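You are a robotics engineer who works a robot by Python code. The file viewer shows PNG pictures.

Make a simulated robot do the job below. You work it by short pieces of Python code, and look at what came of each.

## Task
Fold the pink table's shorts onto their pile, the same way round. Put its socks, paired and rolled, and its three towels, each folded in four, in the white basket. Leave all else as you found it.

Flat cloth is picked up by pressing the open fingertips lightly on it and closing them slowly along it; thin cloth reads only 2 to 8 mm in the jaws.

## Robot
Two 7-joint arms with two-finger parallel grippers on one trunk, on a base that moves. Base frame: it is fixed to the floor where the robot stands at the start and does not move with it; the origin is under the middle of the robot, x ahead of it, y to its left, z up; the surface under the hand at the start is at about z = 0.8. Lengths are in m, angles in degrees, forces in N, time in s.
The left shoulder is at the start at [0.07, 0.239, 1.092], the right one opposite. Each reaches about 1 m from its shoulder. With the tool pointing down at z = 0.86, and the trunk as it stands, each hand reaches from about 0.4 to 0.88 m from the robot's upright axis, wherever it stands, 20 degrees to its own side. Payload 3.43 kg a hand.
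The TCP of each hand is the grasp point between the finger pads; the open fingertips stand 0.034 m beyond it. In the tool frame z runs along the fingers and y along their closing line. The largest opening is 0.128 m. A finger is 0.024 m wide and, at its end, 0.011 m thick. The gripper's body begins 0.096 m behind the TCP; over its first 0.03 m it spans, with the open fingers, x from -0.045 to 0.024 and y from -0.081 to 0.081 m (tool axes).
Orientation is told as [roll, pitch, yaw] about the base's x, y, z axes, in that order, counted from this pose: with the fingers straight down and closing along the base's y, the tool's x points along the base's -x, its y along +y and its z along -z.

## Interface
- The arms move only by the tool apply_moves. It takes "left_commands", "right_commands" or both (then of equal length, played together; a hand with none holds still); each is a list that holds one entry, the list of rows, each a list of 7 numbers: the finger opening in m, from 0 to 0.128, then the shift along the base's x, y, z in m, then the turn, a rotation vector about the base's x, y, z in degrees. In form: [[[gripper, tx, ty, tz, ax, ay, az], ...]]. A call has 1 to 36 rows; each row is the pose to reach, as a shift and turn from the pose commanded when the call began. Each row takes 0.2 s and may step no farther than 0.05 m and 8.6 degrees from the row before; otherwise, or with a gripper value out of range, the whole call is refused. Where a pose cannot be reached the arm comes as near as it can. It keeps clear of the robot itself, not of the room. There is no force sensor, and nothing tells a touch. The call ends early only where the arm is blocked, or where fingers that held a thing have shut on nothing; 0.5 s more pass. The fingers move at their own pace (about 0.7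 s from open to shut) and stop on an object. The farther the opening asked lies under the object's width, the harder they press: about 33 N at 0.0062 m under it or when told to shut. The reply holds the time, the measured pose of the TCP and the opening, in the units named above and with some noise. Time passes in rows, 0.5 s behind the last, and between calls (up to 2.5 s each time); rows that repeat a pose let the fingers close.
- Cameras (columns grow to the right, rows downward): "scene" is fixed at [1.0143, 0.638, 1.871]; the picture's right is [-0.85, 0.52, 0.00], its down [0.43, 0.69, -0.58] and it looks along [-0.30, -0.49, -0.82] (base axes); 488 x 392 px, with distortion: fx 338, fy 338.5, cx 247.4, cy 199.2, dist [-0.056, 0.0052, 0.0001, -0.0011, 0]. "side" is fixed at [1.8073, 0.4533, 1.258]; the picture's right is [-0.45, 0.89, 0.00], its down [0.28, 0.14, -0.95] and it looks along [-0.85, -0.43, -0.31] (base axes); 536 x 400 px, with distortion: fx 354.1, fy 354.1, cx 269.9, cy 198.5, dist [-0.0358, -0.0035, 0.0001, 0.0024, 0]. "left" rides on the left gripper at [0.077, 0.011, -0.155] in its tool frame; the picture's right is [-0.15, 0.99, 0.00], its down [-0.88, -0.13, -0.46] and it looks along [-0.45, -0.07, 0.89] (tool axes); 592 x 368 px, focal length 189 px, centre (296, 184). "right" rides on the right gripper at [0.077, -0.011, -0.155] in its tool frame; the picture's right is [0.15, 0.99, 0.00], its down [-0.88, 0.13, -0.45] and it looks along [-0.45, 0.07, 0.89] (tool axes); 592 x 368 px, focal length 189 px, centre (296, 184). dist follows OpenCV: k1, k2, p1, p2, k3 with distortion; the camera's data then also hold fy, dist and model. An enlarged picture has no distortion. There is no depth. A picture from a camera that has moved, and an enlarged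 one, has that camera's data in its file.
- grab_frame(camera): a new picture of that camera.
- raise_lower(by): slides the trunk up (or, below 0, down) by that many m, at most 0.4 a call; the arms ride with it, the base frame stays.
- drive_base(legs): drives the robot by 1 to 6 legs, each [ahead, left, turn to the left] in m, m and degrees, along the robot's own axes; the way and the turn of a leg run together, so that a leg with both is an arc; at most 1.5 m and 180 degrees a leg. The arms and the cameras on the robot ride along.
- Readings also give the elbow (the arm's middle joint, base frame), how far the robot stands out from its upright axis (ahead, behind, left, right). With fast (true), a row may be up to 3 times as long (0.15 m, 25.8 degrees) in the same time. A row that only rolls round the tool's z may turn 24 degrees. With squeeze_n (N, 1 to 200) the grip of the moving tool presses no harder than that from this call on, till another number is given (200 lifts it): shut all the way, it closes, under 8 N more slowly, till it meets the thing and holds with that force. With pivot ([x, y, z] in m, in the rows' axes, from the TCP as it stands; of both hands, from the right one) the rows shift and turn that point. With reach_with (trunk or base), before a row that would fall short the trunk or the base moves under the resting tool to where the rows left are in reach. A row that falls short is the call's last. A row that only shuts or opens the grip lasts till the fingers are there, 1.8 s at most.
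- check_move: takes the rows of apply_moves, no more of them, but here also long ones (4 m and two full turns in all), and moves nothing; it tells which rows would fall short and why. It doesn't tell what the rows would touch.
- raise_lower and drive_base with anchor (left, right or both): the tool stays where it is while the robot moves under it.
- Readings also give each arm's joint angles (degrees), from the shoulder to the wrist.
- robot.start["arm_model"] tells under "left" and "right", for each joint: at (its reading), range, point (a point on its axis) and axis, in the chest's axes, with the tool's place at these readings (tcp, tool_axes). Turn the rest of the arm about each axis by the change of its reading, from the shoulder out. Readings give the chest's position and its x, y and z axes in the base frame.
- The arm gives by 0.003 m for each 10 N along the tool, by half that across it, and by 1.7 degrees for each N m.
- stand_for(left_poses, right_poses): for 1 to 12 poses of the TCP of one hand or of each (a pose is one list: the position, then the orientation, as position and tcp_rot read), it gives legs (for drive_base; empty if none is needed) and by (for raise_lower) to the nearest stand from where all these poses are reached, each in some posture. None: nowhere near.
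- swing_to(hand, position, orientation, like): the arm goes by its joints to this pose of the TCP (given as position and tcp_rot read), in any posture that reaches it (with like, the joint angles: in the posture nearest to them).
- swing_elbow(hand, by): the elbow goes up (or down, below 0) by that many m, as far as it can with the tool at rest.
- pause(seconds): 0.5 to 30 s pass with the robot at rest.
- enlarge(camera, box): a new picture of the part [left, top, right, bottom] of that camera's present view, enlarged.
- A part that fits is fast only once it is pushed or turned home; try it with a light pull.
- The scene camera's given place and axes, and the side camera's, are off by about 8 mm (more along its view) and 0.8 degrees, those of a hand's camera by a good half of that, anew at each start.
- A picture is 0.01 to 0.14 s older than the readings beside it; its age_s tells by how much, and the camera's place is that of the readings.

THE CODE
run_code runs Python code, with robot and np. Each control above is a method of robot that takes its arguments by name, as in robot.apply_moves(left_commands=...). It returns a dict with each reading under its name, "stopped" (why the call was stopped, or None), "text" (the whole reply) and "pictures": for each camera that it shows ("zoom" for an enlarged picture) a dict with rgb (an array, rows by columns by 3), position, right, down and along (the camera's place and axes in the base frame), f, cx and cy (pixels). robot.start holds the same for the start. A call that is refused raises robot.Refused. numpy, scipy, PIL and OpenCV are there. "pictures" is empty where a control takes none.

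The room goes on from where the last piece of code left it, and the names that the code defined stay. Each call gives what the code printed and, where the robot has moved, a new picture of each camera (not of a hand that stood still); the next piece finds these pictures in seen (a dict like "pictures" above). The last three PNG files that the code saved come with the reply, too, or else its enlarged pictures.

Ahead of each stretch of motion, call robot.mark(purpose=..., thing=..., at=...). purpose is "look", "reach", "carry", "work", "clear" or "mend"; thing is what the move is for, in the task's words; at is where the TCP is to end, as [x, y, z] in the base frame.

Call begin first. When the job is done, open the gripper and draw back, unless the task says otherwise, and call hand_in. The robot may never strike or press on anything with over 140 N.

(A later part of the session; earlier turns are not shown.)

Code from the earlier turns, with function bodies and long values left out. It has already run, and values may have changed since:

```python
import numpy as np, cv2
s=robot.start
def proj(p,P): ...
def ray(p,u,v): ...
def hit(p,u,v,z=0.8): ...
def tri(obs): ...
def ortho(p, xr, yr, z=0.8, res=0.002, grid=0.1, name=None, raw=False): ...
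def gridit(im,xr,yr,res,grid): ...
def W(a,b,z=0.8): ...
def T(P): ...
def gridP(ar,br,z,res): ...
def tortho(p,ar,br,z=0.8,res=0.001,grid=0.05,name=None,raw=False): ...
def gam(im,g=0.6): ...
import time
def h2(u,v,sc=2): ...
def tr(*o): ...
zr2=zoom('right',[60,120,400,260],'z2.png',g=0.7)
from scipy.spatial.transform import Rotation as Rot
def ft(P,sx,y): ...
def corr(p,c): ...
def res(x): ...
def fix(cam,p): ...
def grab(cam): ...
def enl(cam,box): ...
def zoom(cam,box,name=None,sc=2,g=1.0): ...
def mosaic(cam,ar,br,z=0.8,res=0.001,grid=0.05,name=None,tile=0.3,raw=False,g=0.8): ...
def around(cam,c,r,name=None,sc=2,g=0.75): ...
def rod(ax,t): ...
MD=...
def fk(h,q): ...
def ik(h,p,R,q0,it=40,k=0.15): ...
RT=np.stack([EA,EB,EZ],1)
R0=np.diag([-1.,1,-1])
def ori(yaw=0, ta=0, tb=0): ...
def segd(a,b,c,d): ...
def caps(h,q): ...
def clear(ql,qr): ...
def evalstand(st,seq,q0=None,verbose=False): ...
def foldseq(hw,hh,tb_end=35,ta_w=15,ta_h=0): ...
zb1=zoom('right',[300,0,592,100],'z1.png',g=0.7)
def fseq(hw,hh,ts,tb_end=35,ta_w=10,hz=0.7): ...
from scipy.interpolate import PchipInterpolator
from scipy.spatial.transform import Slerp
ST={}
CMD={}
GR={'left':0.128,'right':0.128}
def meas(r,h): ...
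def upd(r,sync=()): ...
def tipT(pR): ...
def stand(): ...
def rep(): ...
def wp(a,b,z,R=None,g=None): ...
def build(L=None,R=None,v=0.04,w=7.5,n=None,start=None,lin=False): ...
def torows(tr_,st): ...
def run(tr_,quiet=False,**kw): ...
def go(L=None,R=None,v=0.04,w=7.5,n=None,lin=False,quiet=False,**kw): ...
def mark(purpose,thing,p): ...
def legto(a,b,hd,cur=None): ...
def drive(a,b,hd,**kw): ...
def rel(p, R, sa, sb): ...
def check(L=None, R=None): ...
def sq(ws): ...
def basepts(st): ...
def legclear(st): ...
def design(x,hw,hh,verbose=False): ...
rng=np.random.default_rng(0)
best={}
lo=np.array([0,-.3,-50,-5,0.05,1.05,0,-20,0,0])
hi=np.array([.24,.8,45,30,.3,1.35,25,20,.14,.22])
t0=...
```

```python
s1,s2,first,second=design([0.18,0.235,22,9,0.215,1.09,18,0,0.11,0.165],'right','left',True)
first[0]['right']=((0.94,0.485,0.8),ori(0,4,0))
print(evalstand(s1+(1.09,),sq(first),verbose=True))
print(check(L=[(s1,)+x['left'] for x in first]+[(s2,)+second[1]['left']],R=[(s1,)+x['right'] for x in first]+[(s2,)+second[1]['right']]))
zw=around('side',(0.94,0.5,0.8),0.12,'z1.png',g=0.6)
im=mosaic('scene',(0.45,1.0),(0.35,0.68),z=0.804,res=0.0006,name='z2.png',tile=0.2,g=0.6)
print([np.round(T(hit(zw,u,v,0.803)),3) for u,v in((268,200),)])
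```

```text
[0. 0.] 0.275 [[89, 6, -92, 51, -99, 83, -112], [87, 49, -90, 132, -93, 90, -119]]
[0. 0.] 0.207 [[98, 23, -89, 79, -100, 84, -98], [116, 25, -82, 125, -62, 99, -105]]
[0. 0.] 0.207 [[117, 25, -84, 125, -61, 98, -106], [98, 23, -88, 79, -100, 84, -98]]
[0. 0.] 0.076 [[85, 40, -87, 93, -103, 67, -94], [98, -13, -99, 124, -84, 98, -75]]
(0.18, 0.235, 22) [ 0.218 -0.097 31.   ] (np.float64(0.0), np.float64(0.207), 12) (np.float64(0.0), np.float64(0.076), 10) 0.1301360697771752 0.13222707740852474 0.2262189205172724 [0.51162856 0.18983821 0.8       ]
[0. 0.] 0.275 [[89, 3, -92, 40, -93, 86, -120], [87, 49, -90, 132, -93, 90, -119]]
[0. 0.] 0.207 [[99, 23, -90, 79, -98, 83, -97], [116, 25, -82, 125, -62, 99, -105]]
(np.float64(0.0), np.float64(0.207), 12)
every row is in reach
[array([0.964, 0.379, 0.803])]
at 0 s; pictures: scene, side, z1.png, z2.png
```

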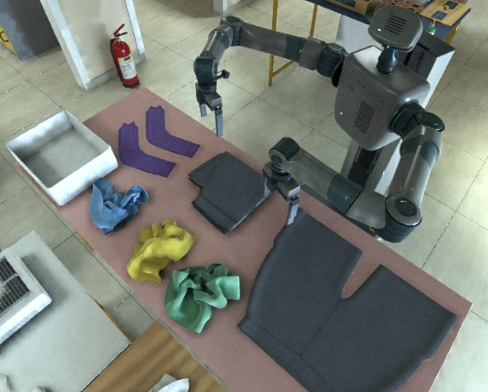

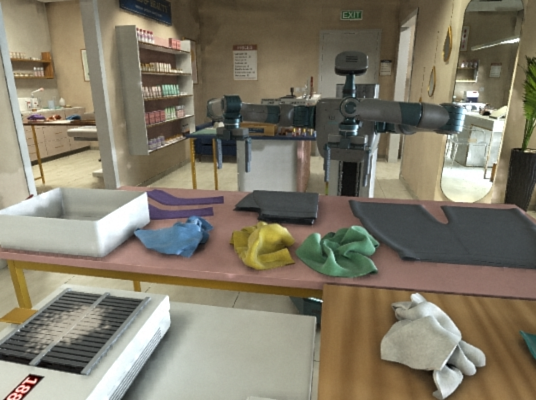

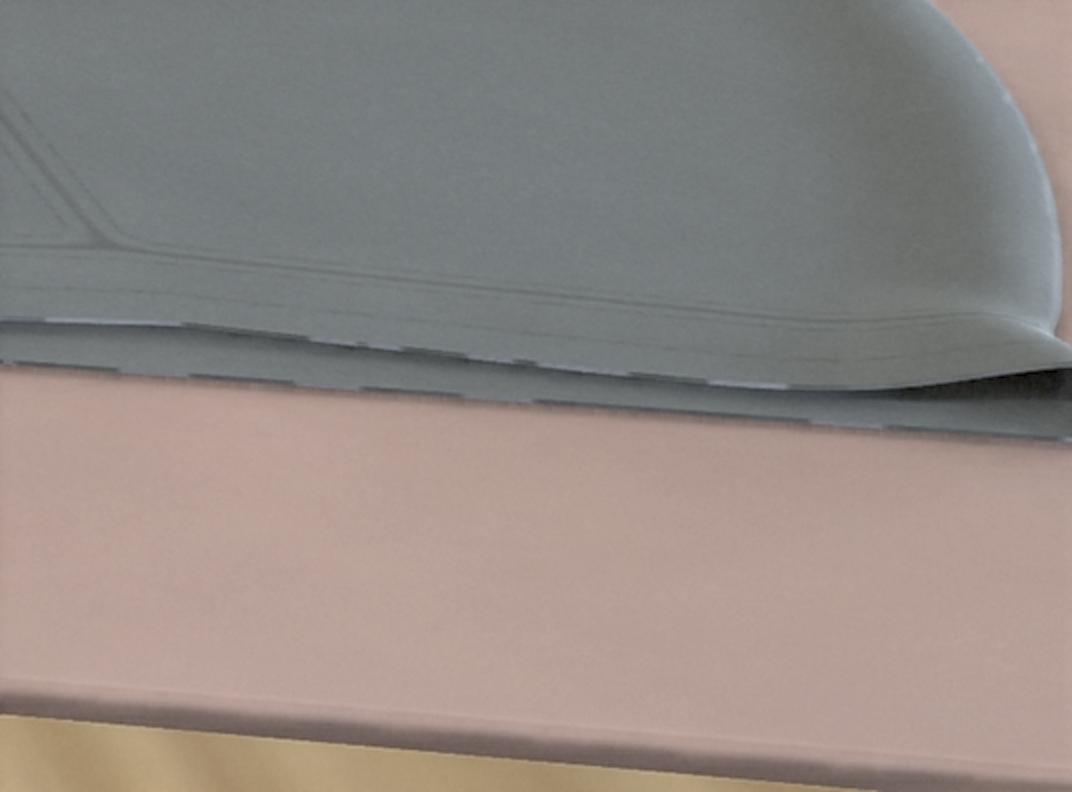

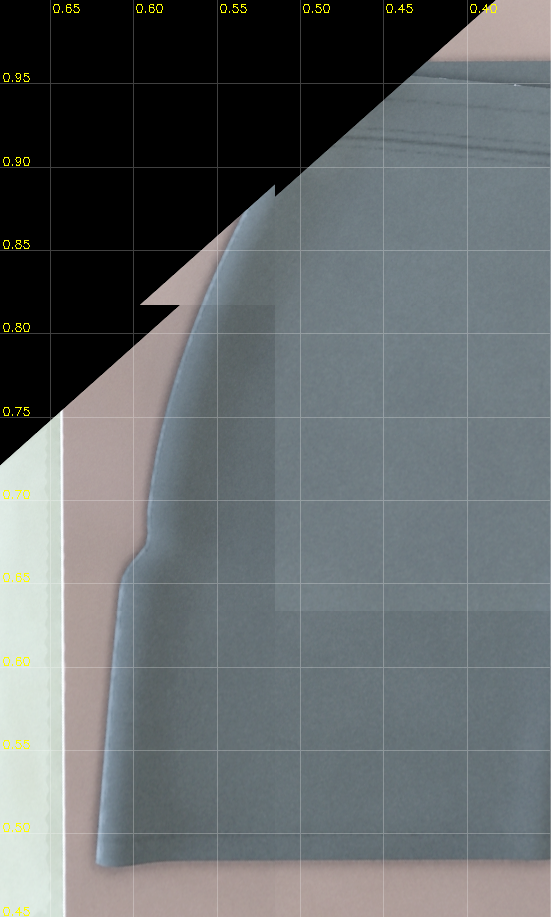

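```python
mark('reach','shorts',(0.51,0.595,0.8))
drive(0.18,0.235,22)
go(L=[wp(0.508,0.594,0.835,ori(0),0.048)],R=[wp(0.938,0.482,0.845,ori(0,4),0.048)])
def handview(h,name,g=0.7,box=(170,60,420,260)):
    return zoom(h,box,name,g=g)
tortho(grab('right'),(0.82,1.02),(0.38,0.6),z=0.805,res=0.0004,grid=0.02,name='z1.png')
tortho(grab('left'),(0.42,0.6),(0.48,0.7),z=0.805,res=0.0004,grid=0.02,name='z2.png')
```

```text
left tip [0.6669 0.5945 0.9084] cmd [0.6669 0.5945 0.9084] w 0.128 dir [-0.  0. -1.] q [97, 34, -86, 104, -82, 96, -109]
right tip [0.8516 0.1571 0.9074] cmd [0.8516 0.1571 0.9074] w 0.128 dir [-0. -0. -1.] q [99, 54, -89, 104, -83, 97, -130]
t 2.7 stand [ 0.183  0.235 23.1  ] chest z 1.0919 stopped None
left tip [0.5069 0.5938 0.836 ] cmd [0.508 0.594 0.835] w 0.0483 dir [-0.   -0.01 -1.  ] q [91, 48, -88, 134, -87, 91, -116]
right tip [0.9368 0.4824 0.8463] cmd [0.938 0.482 0.845] w 0.048 dir [ 0.07 -0.   -1.  ] q [93, 7, -92, 50, -90, 89, -115]
t 6.0 stand [ 0.183  0.235 23.   ] chest z 1.09 stopped None
at 6 s; pictures: scene, right, left, side, z1.png, z2.png
```

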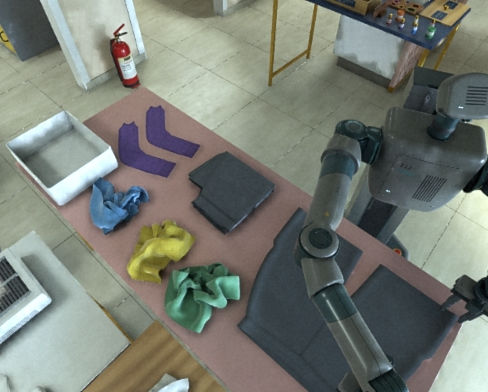

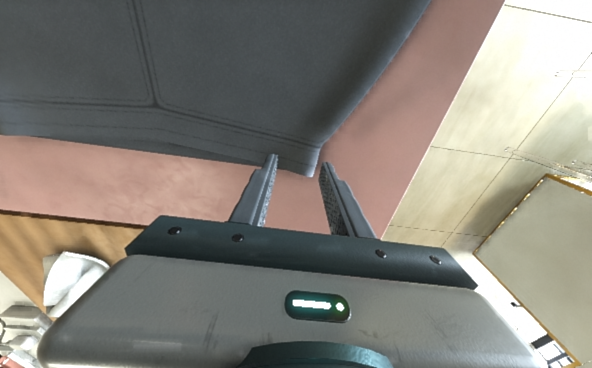

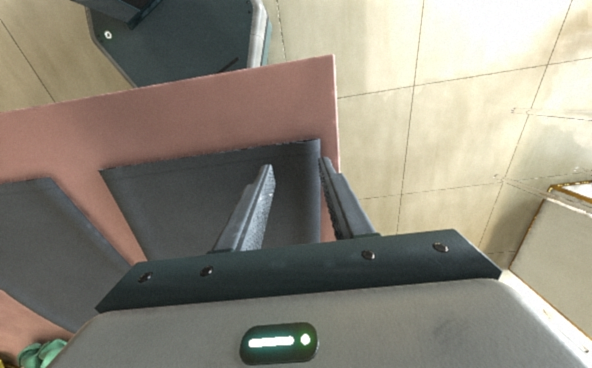

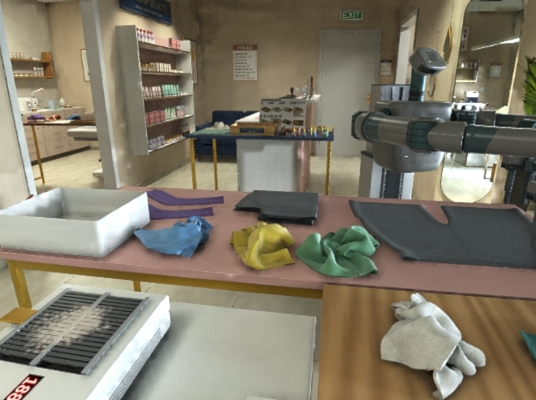

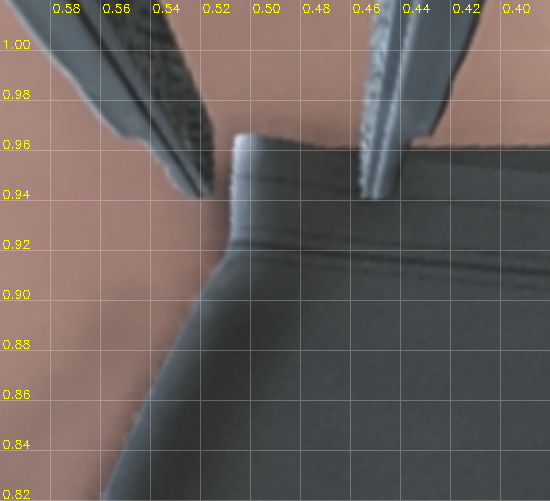

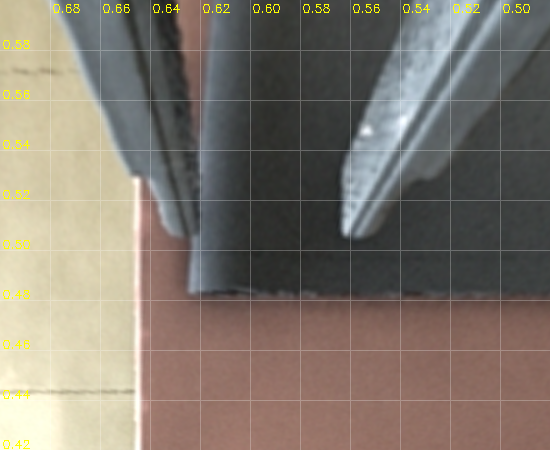

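```python
mark('reach','shorts',(0.508,0.6,0.8))
go(L=[wp(0.508,0.600,0.808),wp(0.508,0.600,0.799)],R=[wp(0.938,0.486,0.808,ori(0,0)),wp(0.938,0.486,0.799)],v=[0.02,0.005])
handview('left','z1.png',box=(220,110,380,230));handview('right','z2.png',box=(220,110,380,230))
```

```text
left tip [0.5065 0.5997 0.8023] cmd [0.508 0.6   0.799] w 0.0483 dir [ 0.   -0.01 -1.  ] q [87, 49, -90, 134, -93, 90, -118]
right tip [0.9364 0.4863 0.8037] cmd [0.938 0.486 0.799] w 0.0478 dir [ 0. -0. -1.] q [90, 4, -92, 42, -89, 88, -120]
t 7.1 stand [ 0.183  0.235 23.   ] chest z 1.0903 stopped None
at 7 s; pictures: scene, right, left, side, z1.png, z2.png
```

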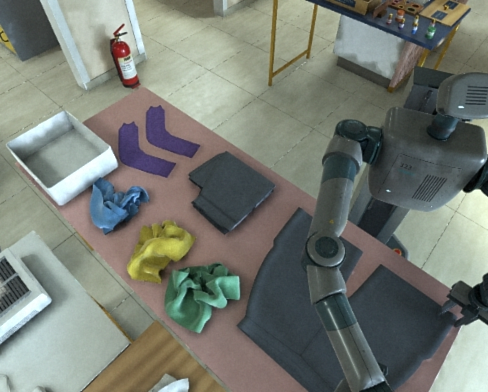

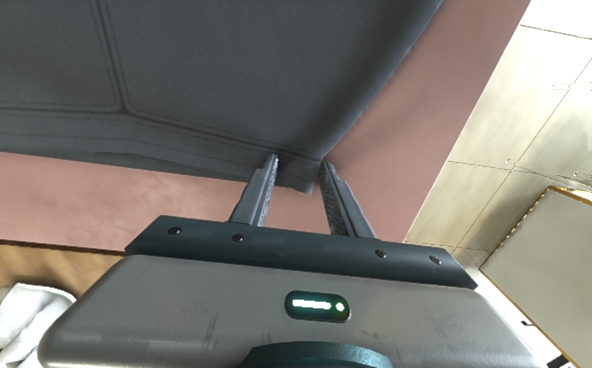

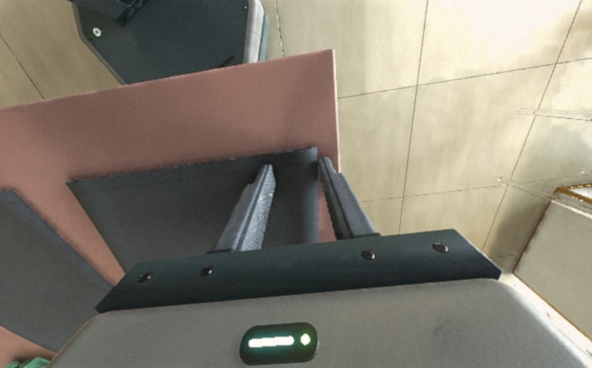

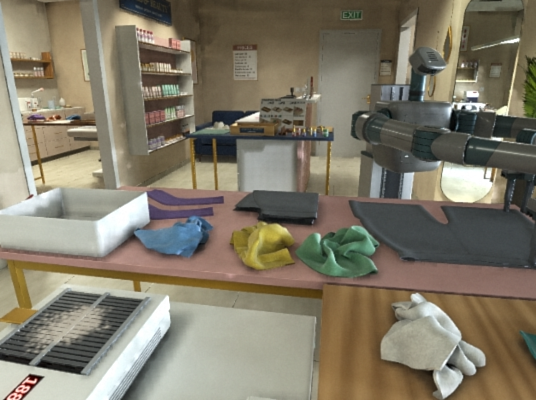

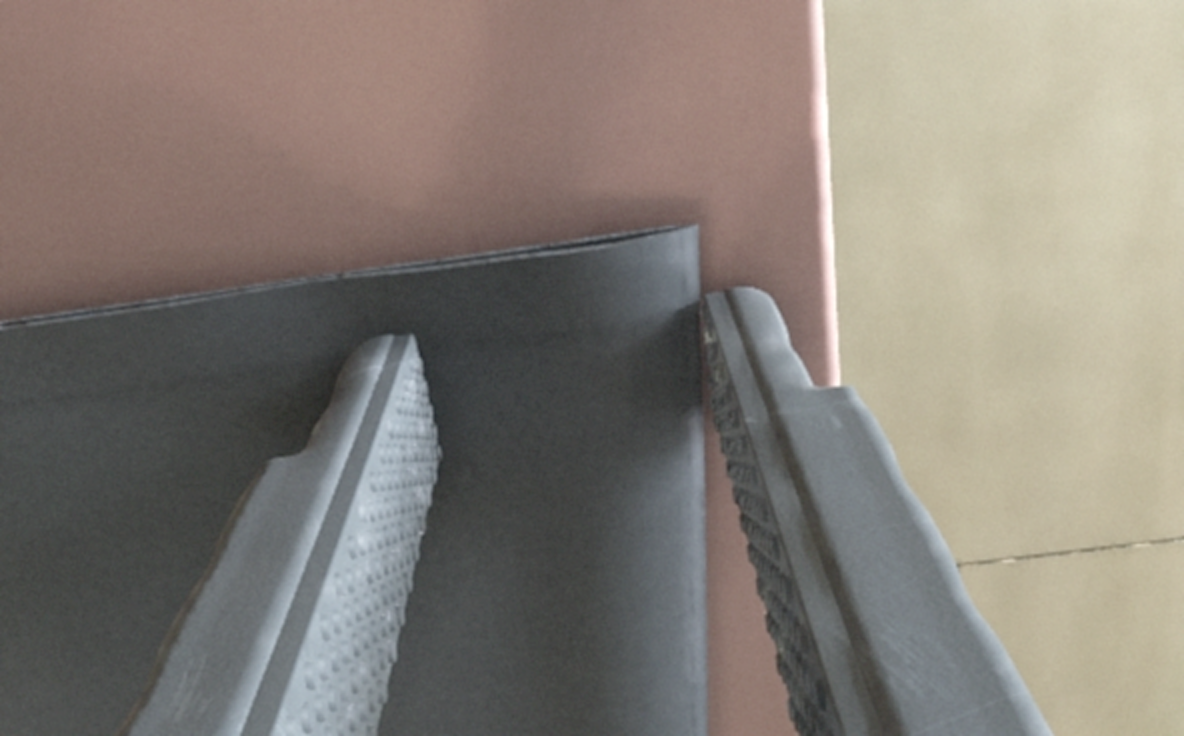

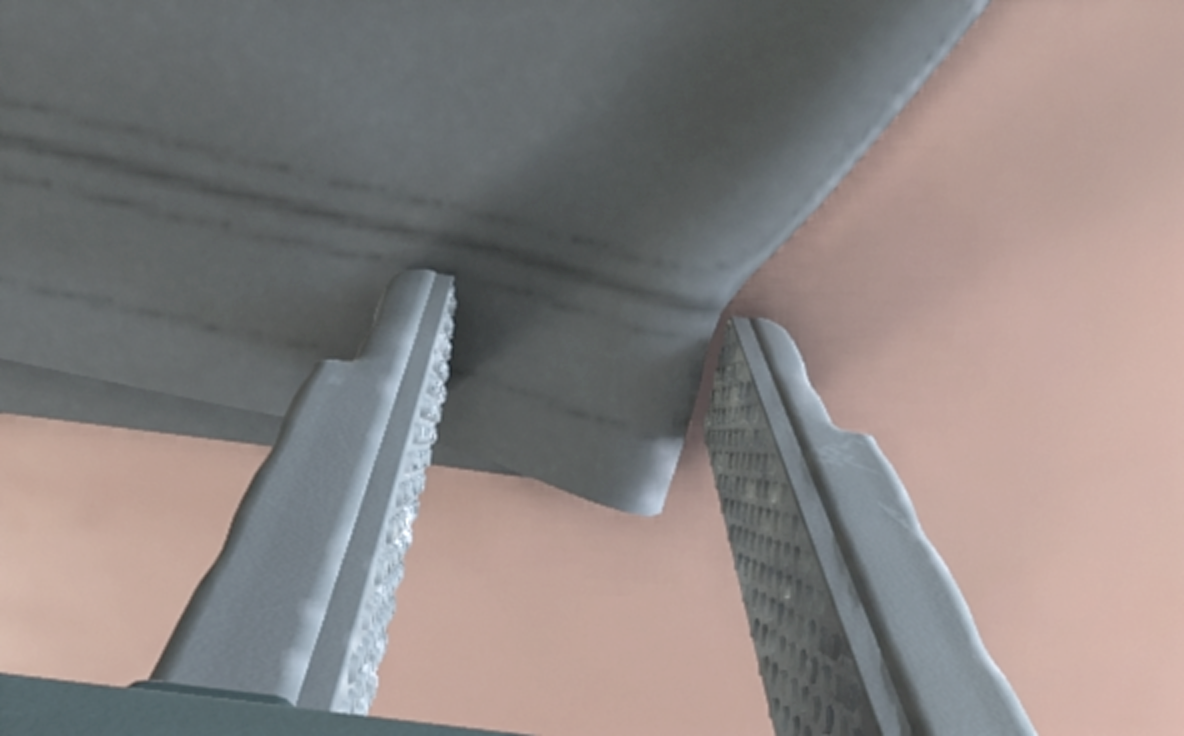

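```python
mark('work','shorts',(0.508,0.58,0.8))
go(L=[wp(0.508,0.580,0.799,g=0.0),None],R=[wp(0.938,0.466,0.799,g=0.0),None],n=[6,1],lin=True)
handview('left','z1.png',box=(220,110,380,230));handview('right','z2.png',box=(220,110,380,230))
```

```text
left tip [0.507  0.5807 0.8026] cmd [0.508 0.58  0.799] w 0.0118 dir [ 0.01 -0.   -1.  ] q [87, 46, -90, 135, -93, 90, -114]
right tip [0.9358 0.4681 0.8038] cmd [0.938 0.466 0.799] w 0.0051 dir [-0.    0.01 -1.  ] q [90, 8, -92, 47, -89, 88, -118]
t 9.1 stand [ 0.183  0.235 23.   ] chest z 1.09 stopped None
at 9 s; pictures: scene, right, left, side, z1.png, z2.png
```

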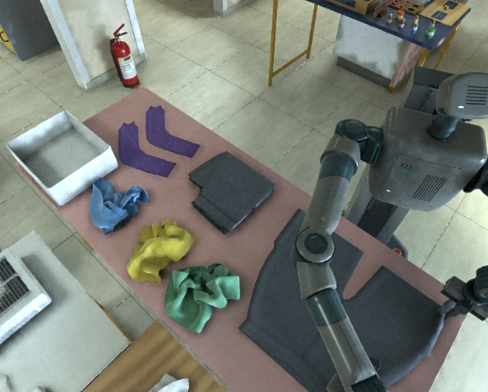

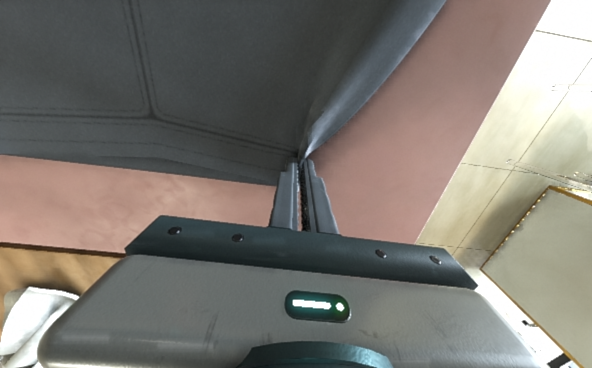

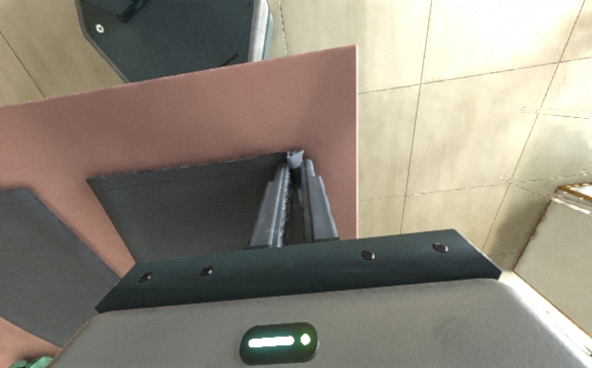

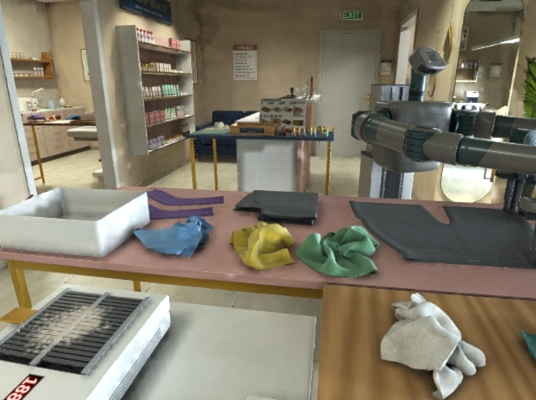

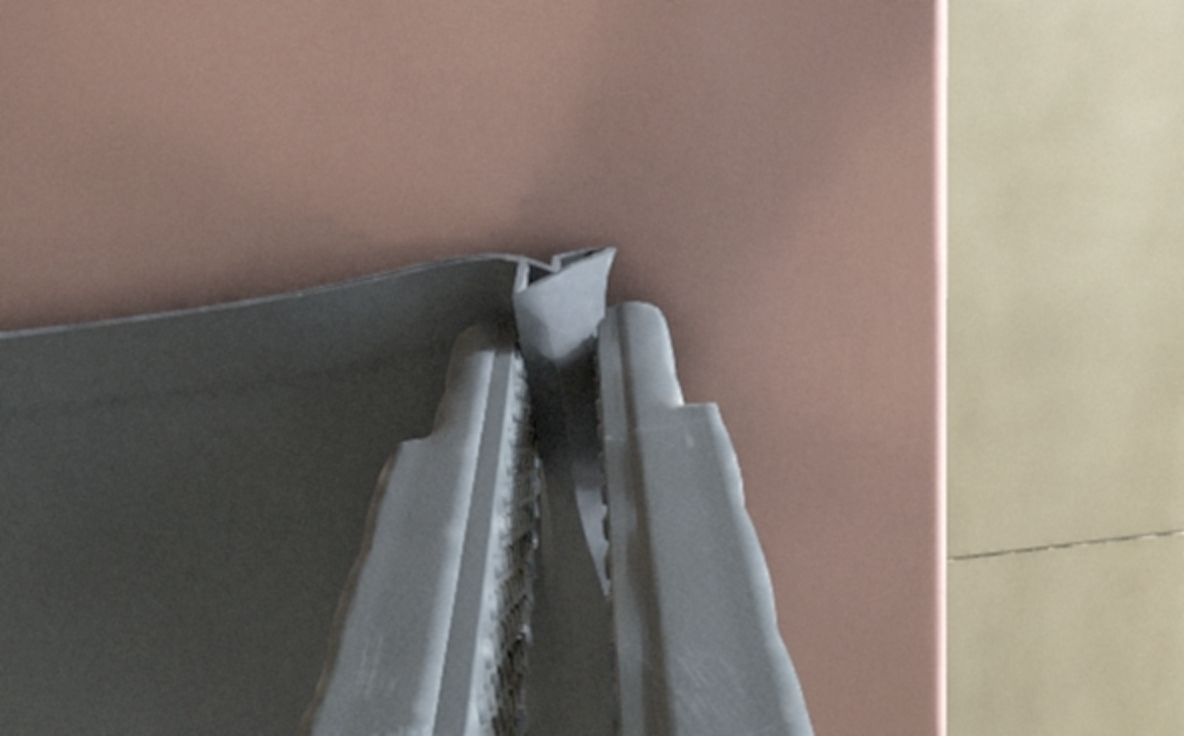

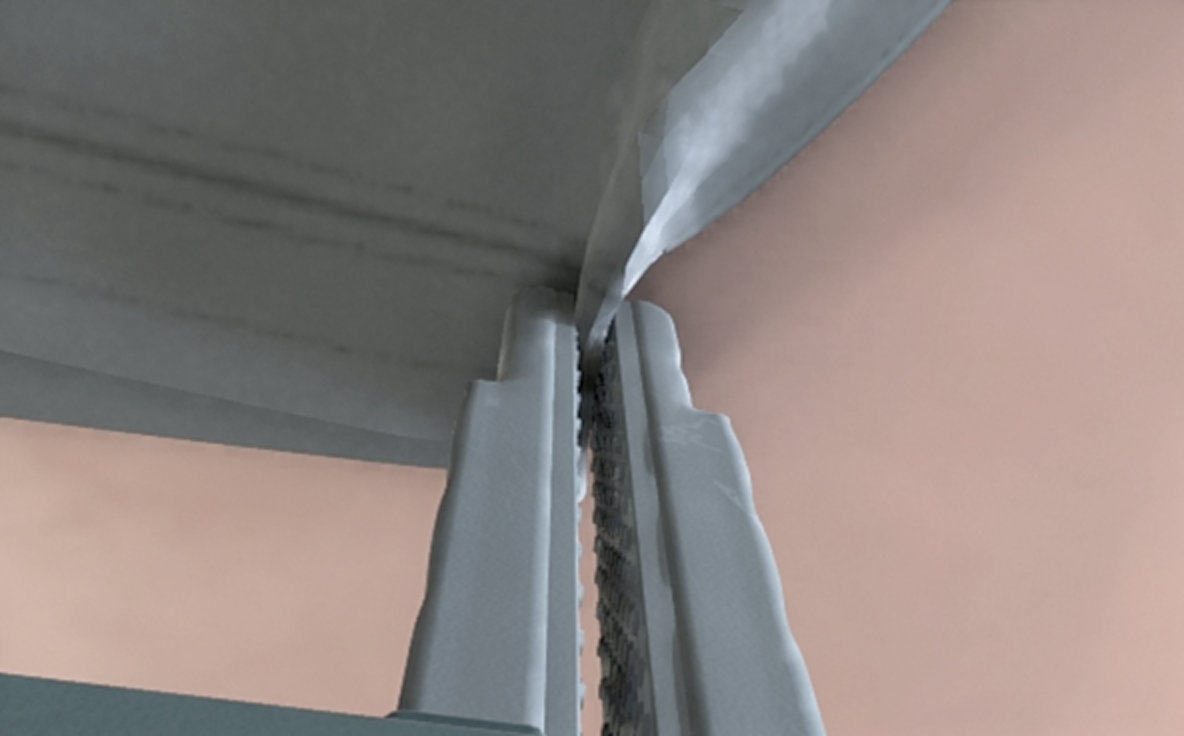

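```python
mark('work','shorts',(0.515,0.465,1.0))
go(L=[wp(0.51,0.55,0.89,ori(-2,0,3)),wp(0.515,0.465,1.0,ori(-4.5,0,8))],R=[wp(0.938,0.45,0.853,ori(-2,8,3)),wp(0.936,0.41,0.912,ori(-4.5,18,8))],v=0.03)
im=mosaic('scene',(0.4,1.05),(-0.1,0.68),z=0.804,res=0.001,name='z2.png',tile=0.4,g=0.6)
```

```text
left tip [0.5143 0.4637 1.0014] cmd [0.515 0.465 1.   ] w 0.009 dir [ 0.    0.13 -0.99] q [111, 23, -80, 128, -64, 100, -100]
right tip [0.935  0.4092 0.9126] cmd [0.936 0.41  0.912] w 0.0046 dir [ 0.3   0.14 -0.94] q [98, 27, -91, 85, -99, 82, -94]
t 11.5 stand [ 0.183  0.235 23.   ] chest z 1.0912 stopped None
at 12 s; pictures: scene, right, left, side, z2.png
```

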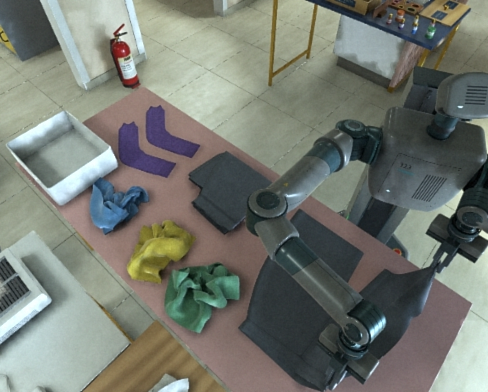

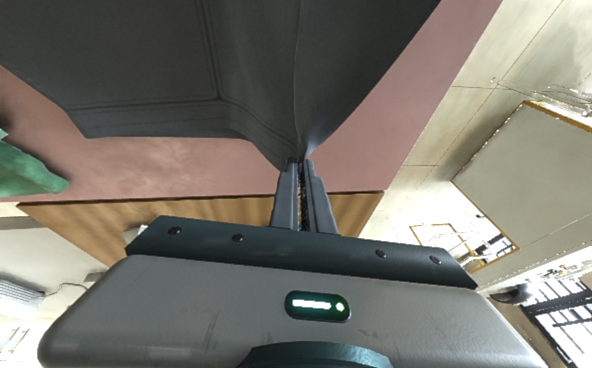

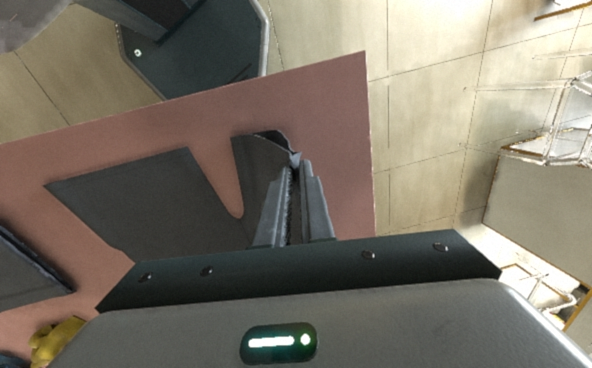

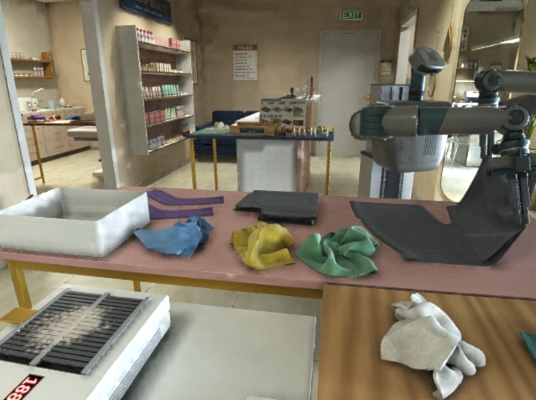

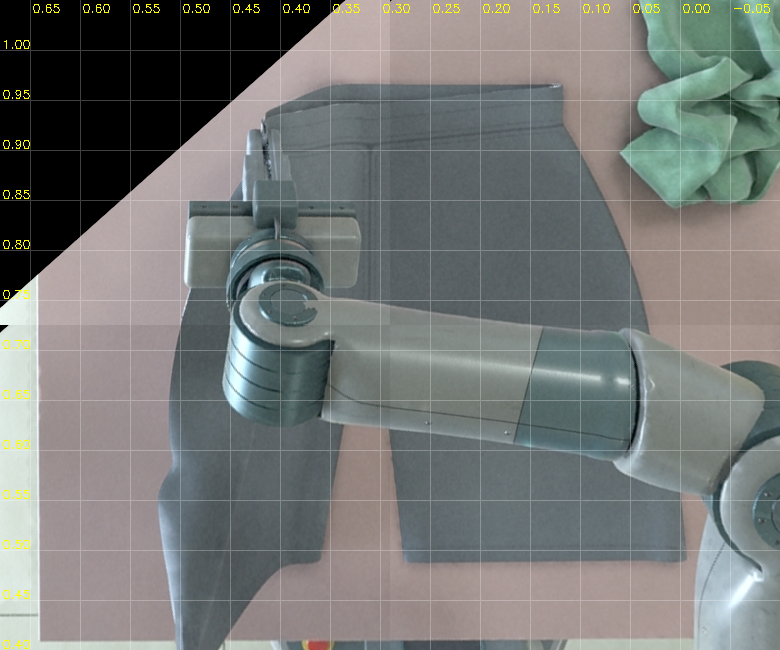

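```python
c=stand(); pw=tipT(CMD['right']); dth=9.5; dw=0.2
Rz=Rot.from_euler('z',dth,degrees=True).as_matrix()
s2=tuple((pw+[0,-dw,0]+Rz@(np.array([c[0],c[1],pw[2]])-pw))[:2])+(c[2]+dth,)
print(s2,rel(tipT(CMD['left']),np.eye(3),c,s2)[0])
print(check(L=[(s2,(0.508,0.035,0.815),ori(0,0,20))],R=[(s2,(0.938,0.15,0.815),ori(0,8,20))]))
mark('work','shorts',(0.515,0.2,1.0))
drive(*s2)
im=mosaic('scene',(0.4,1.05),(-0.1,0.5),z=0.804,res=0.001,name='z2.png',tile=0.4,g=0.6)
```

```text
(np.float64(0.22229774397988644), np.float64(-0.08737091641307432), np.float64(32.5)) [0.51169614 0.19476067 1.        ]
every row is in reach
left tip [0.511  0.192  1.0015] cmd [0.511  0.192  1.0015] w 0.009 dir [-0.02  0.14 -0.99] q [111, 23, -80, 128, -64, 100, -100]
right tip [0.9352 0.2065 0.9136] cmd [0.9352 0.2065 0.9136] w 0.0046 dir [ 0.28  0.18 -0.94] q [98, 27, -92, 86, -100, 82, -93]
t 15.1 stand [ 0.224 -0.087 32.3  ] chest z 1.0913 stopped None
at 16 s; pictures: scene, right, left, side, z2.png
```

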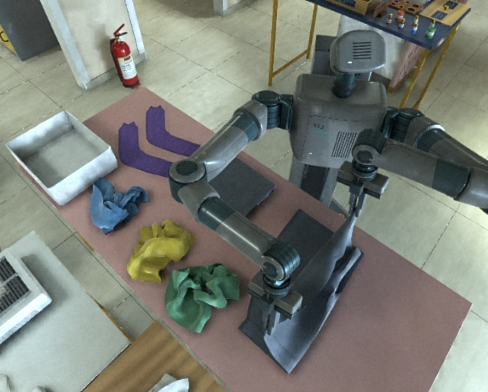

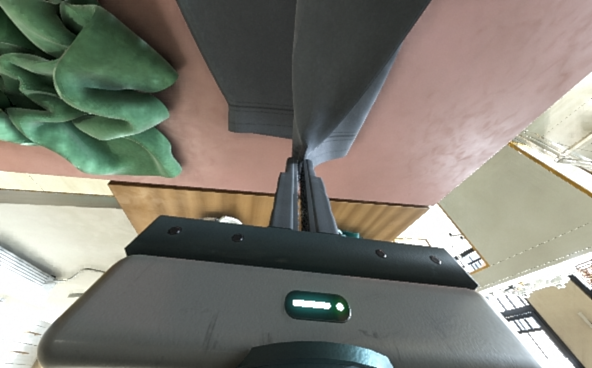

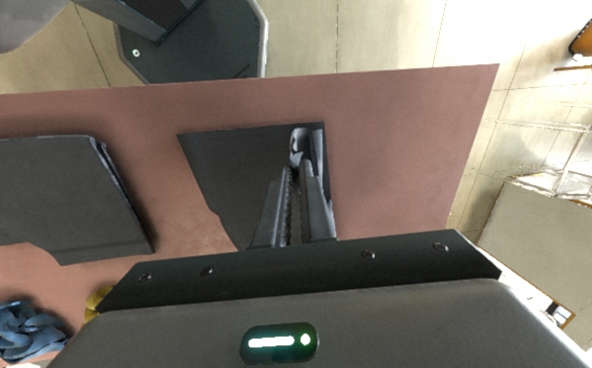

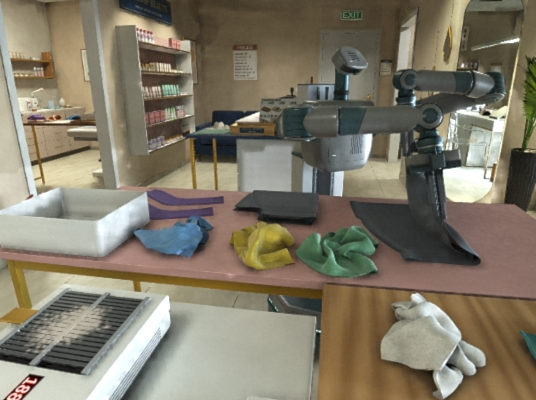

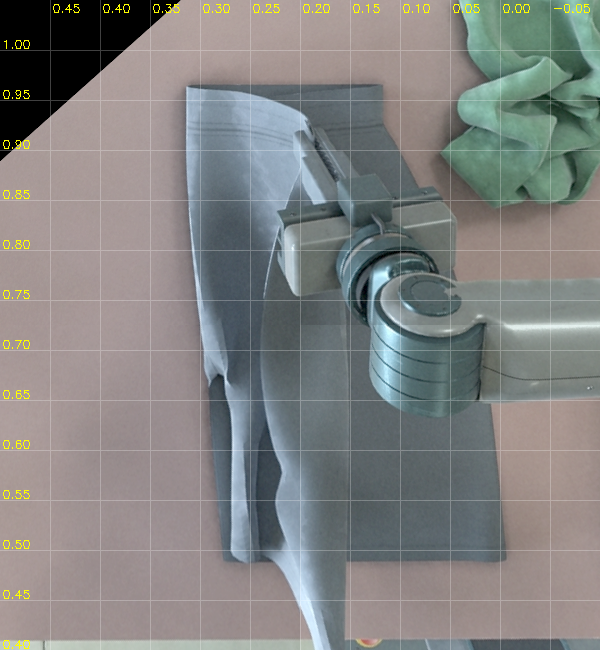

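```python
handview('left','z1.png',box=(220,100,380,230),g=0.5);around('scene',(0.6,0.24,0.86),0.25,'z2.png',g=0.6);around('side',(0.75,0.24,0.88),0.28,'z3.png',g=0.6)
```

```text
at 16 s; pictures: z1.png, z2.png, z3.png
```

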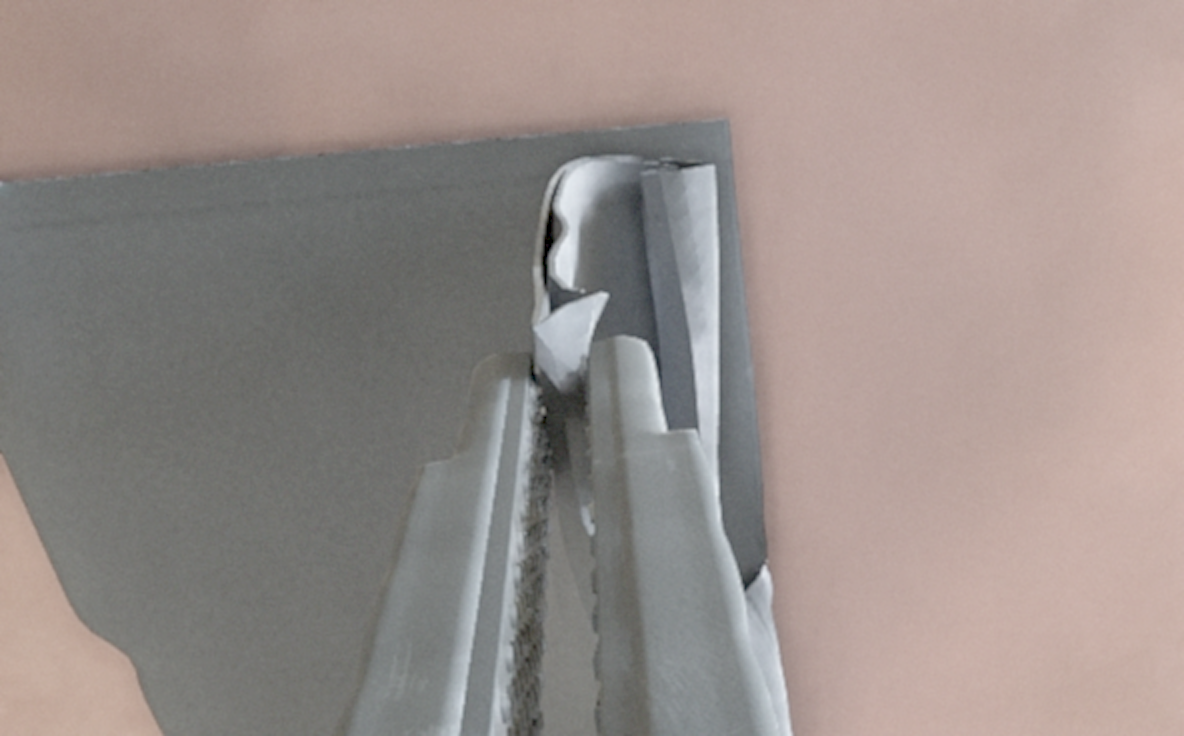

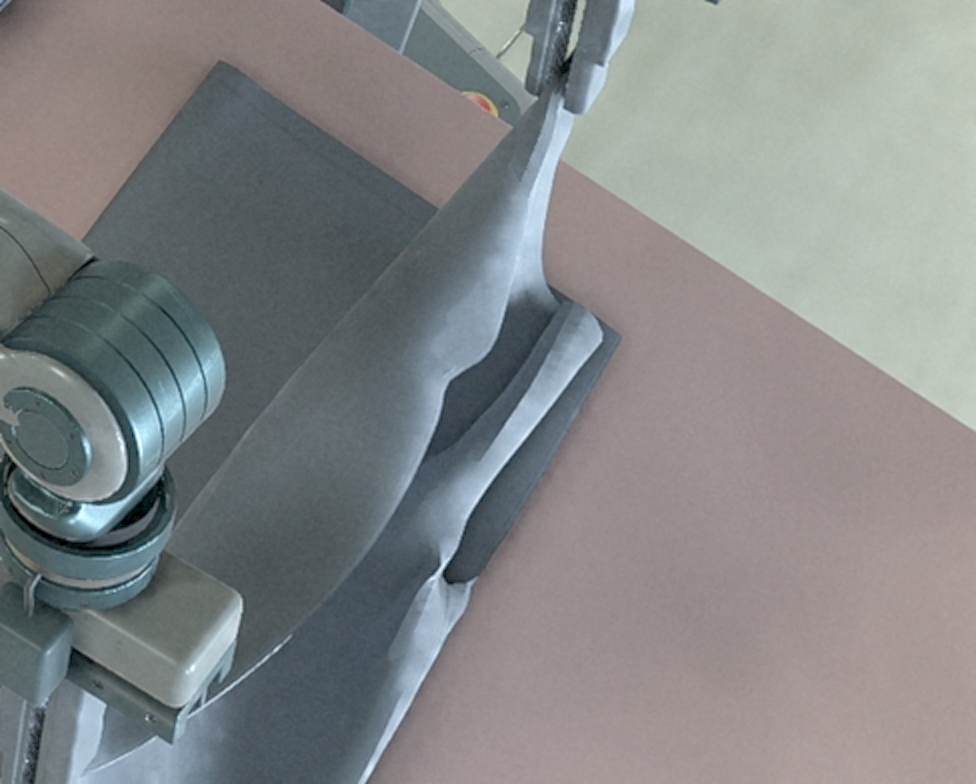

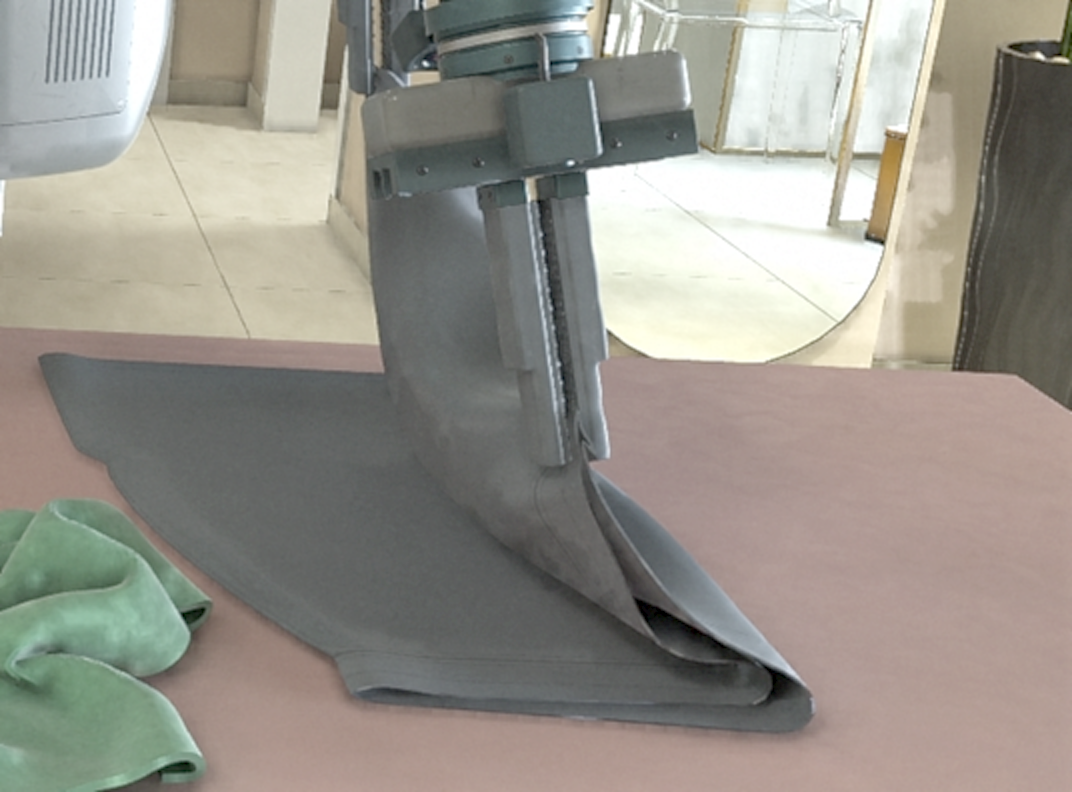

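```python
mark('work','shorts',(0.508,0.04,0.815))
go(L=[wp(0.51,0.112,0.905,ori(2,0,14)),wp(0.509,0.042,0.817,ori(0,0,20))],R=[wp(0.938,0.178,0.865,ori(2,12,14)),wp(0.94,0.158,0.817,ori(0,6,20))],v=0.028)
im=mosaic('scene',(0.4,1.05),(-0.1,0.4),z=0.806,res=0.0008,name='z2.png',tile=0.35,g=0.6)
handview('left','z1.png',box=(200,90,400,240),g=0.5);handview('right','z3.png',box=(200,90,400,240),g=0.5)
```

```text
left tip [0.5092 0.0424 0.8171] cmd [0.509 0.042 0.817] w 0.009 dir [-0.    0.34 -0.94] q [100, -11, -99, 127, -84, 94, -75]
right tip [0.9396 0.1583 0.817 ] cmd [0.94  0.158 0.817] w 0.0046 dir [ 0.1   0.34 -0.94] q [87, 38, -88, 90, -97, 70, -96]
t 18.3 stand [ 0.225 -0.087 32.4  ] chest z 1.0906 stopped None
at 19 s; pictures: scene, right, left, side, z2.png, z1.png, z3.png
```

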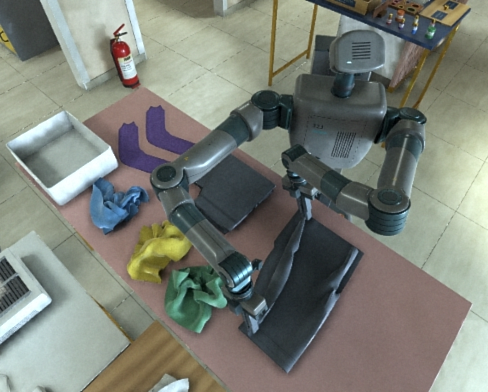

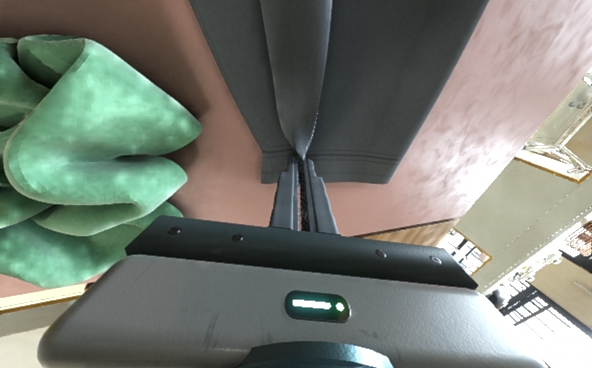

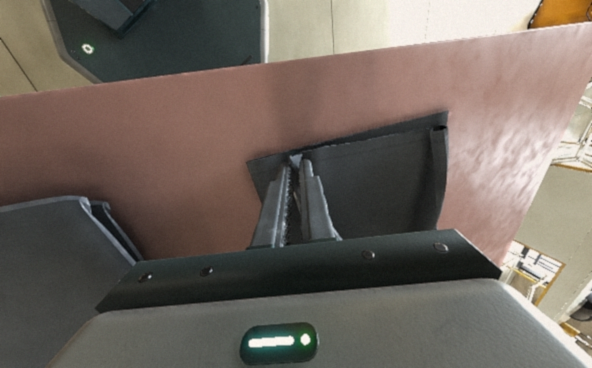

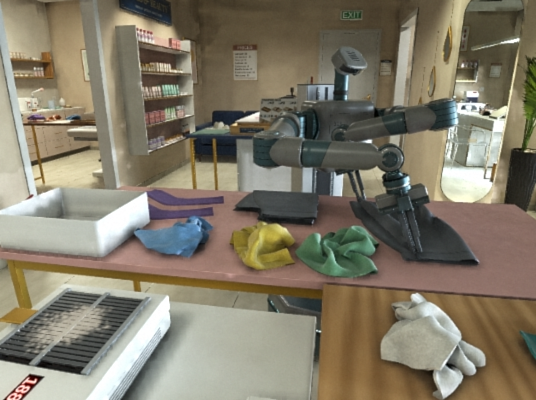

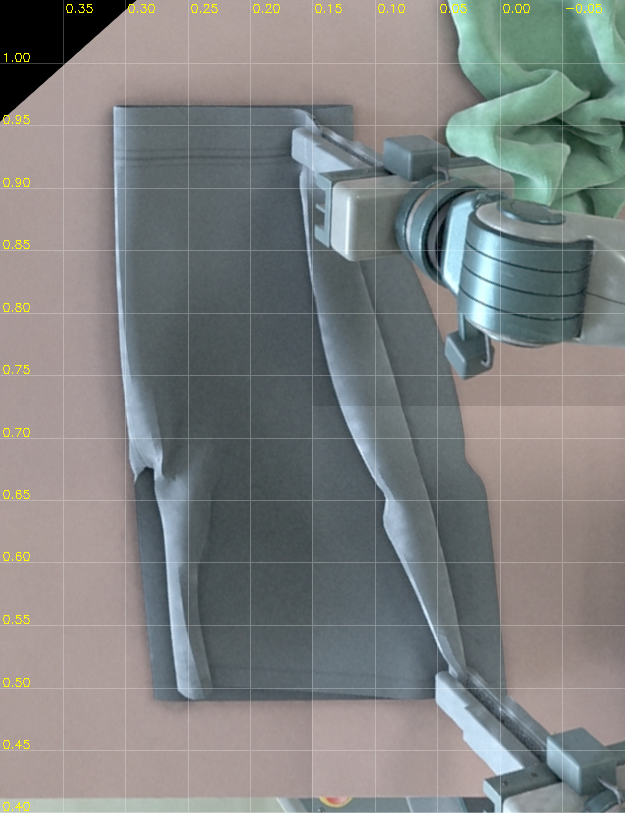

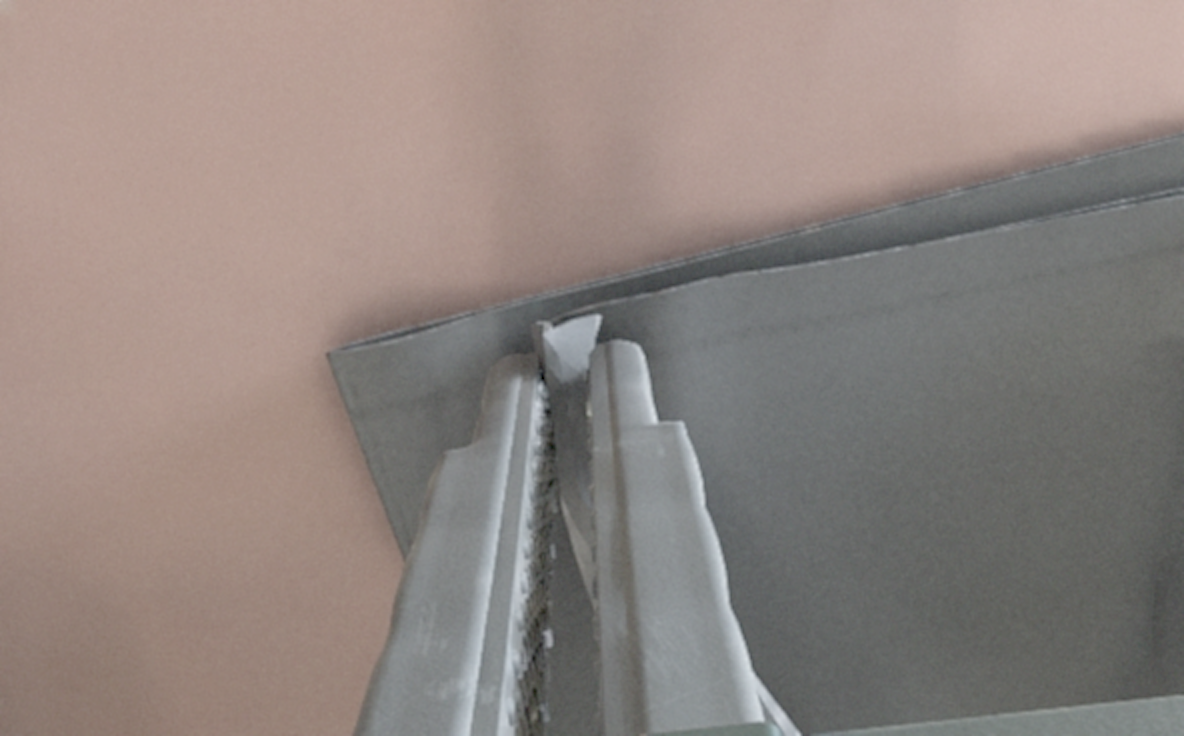

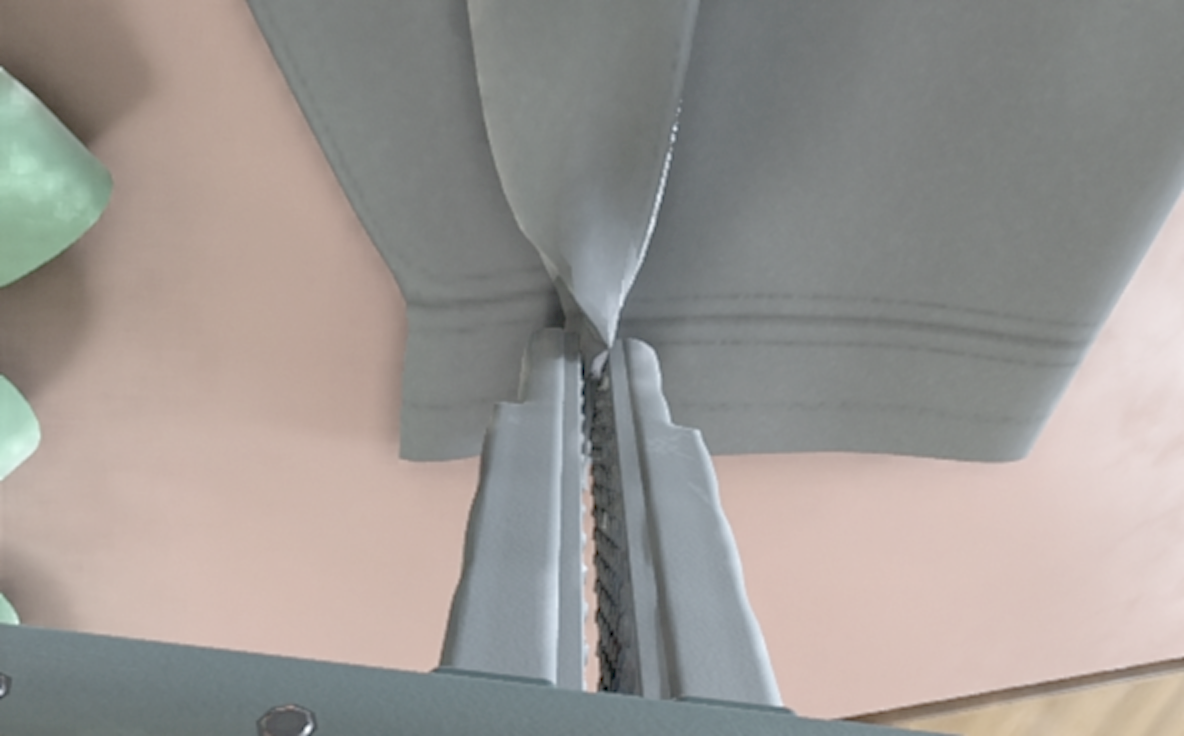

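```python
mark('clear','shorts',(0.508,0.0,0.87))
go(L=[wp(0.509,0.032,0.822,g=0.034),wp(0.509,-0.012,0.828,ori(0,0,12),0.04),wp(0.512,-0.02,0.88,ori(0,0,5),0.045)],
   R=[wp(0.94,0.146,0.822,g=0.034),wp(0.94,0.105,0.828,ori(0,6,12),0.04),wp(0.925,0.095,0.89,ori(0,6,5),0.045)],n=[3,3,2])
im=mosaic('scene',(0.4,1.05),(-0.1,0.4),z=0.806,res=0.0008,name='z2.png',tile=0.35,g=0.6)
handview('left','z1.png',box=(200,50,460,240),g=0.5);around('side',(0.75,0.17,0.82),0.25,'z3.png',g=0.6)
```

```text
left tip [ 0.5119 -0.0192  0.8792] cmd [ 0.512 -0.02   0.88 ] w 0.0461 dir [ 0.    0.09 -1.  ] q [101, -9, -86, 127, -79, 90, -77]
right tip [0.9249 0.096  0.8895] cmd [0.925 0.095 0.89 ] w 0.0456 dir [ 0.1   0.09 -0.99] q [97, 38, -90, 91, -90, 88, -94]
t 21.7 stand [ 0.225 -0.087 32.4  ] chest z 1.0913 stopped None
at 22 s; pictures: scene, right, left, side, z2.png, z1.png, z3.png
```

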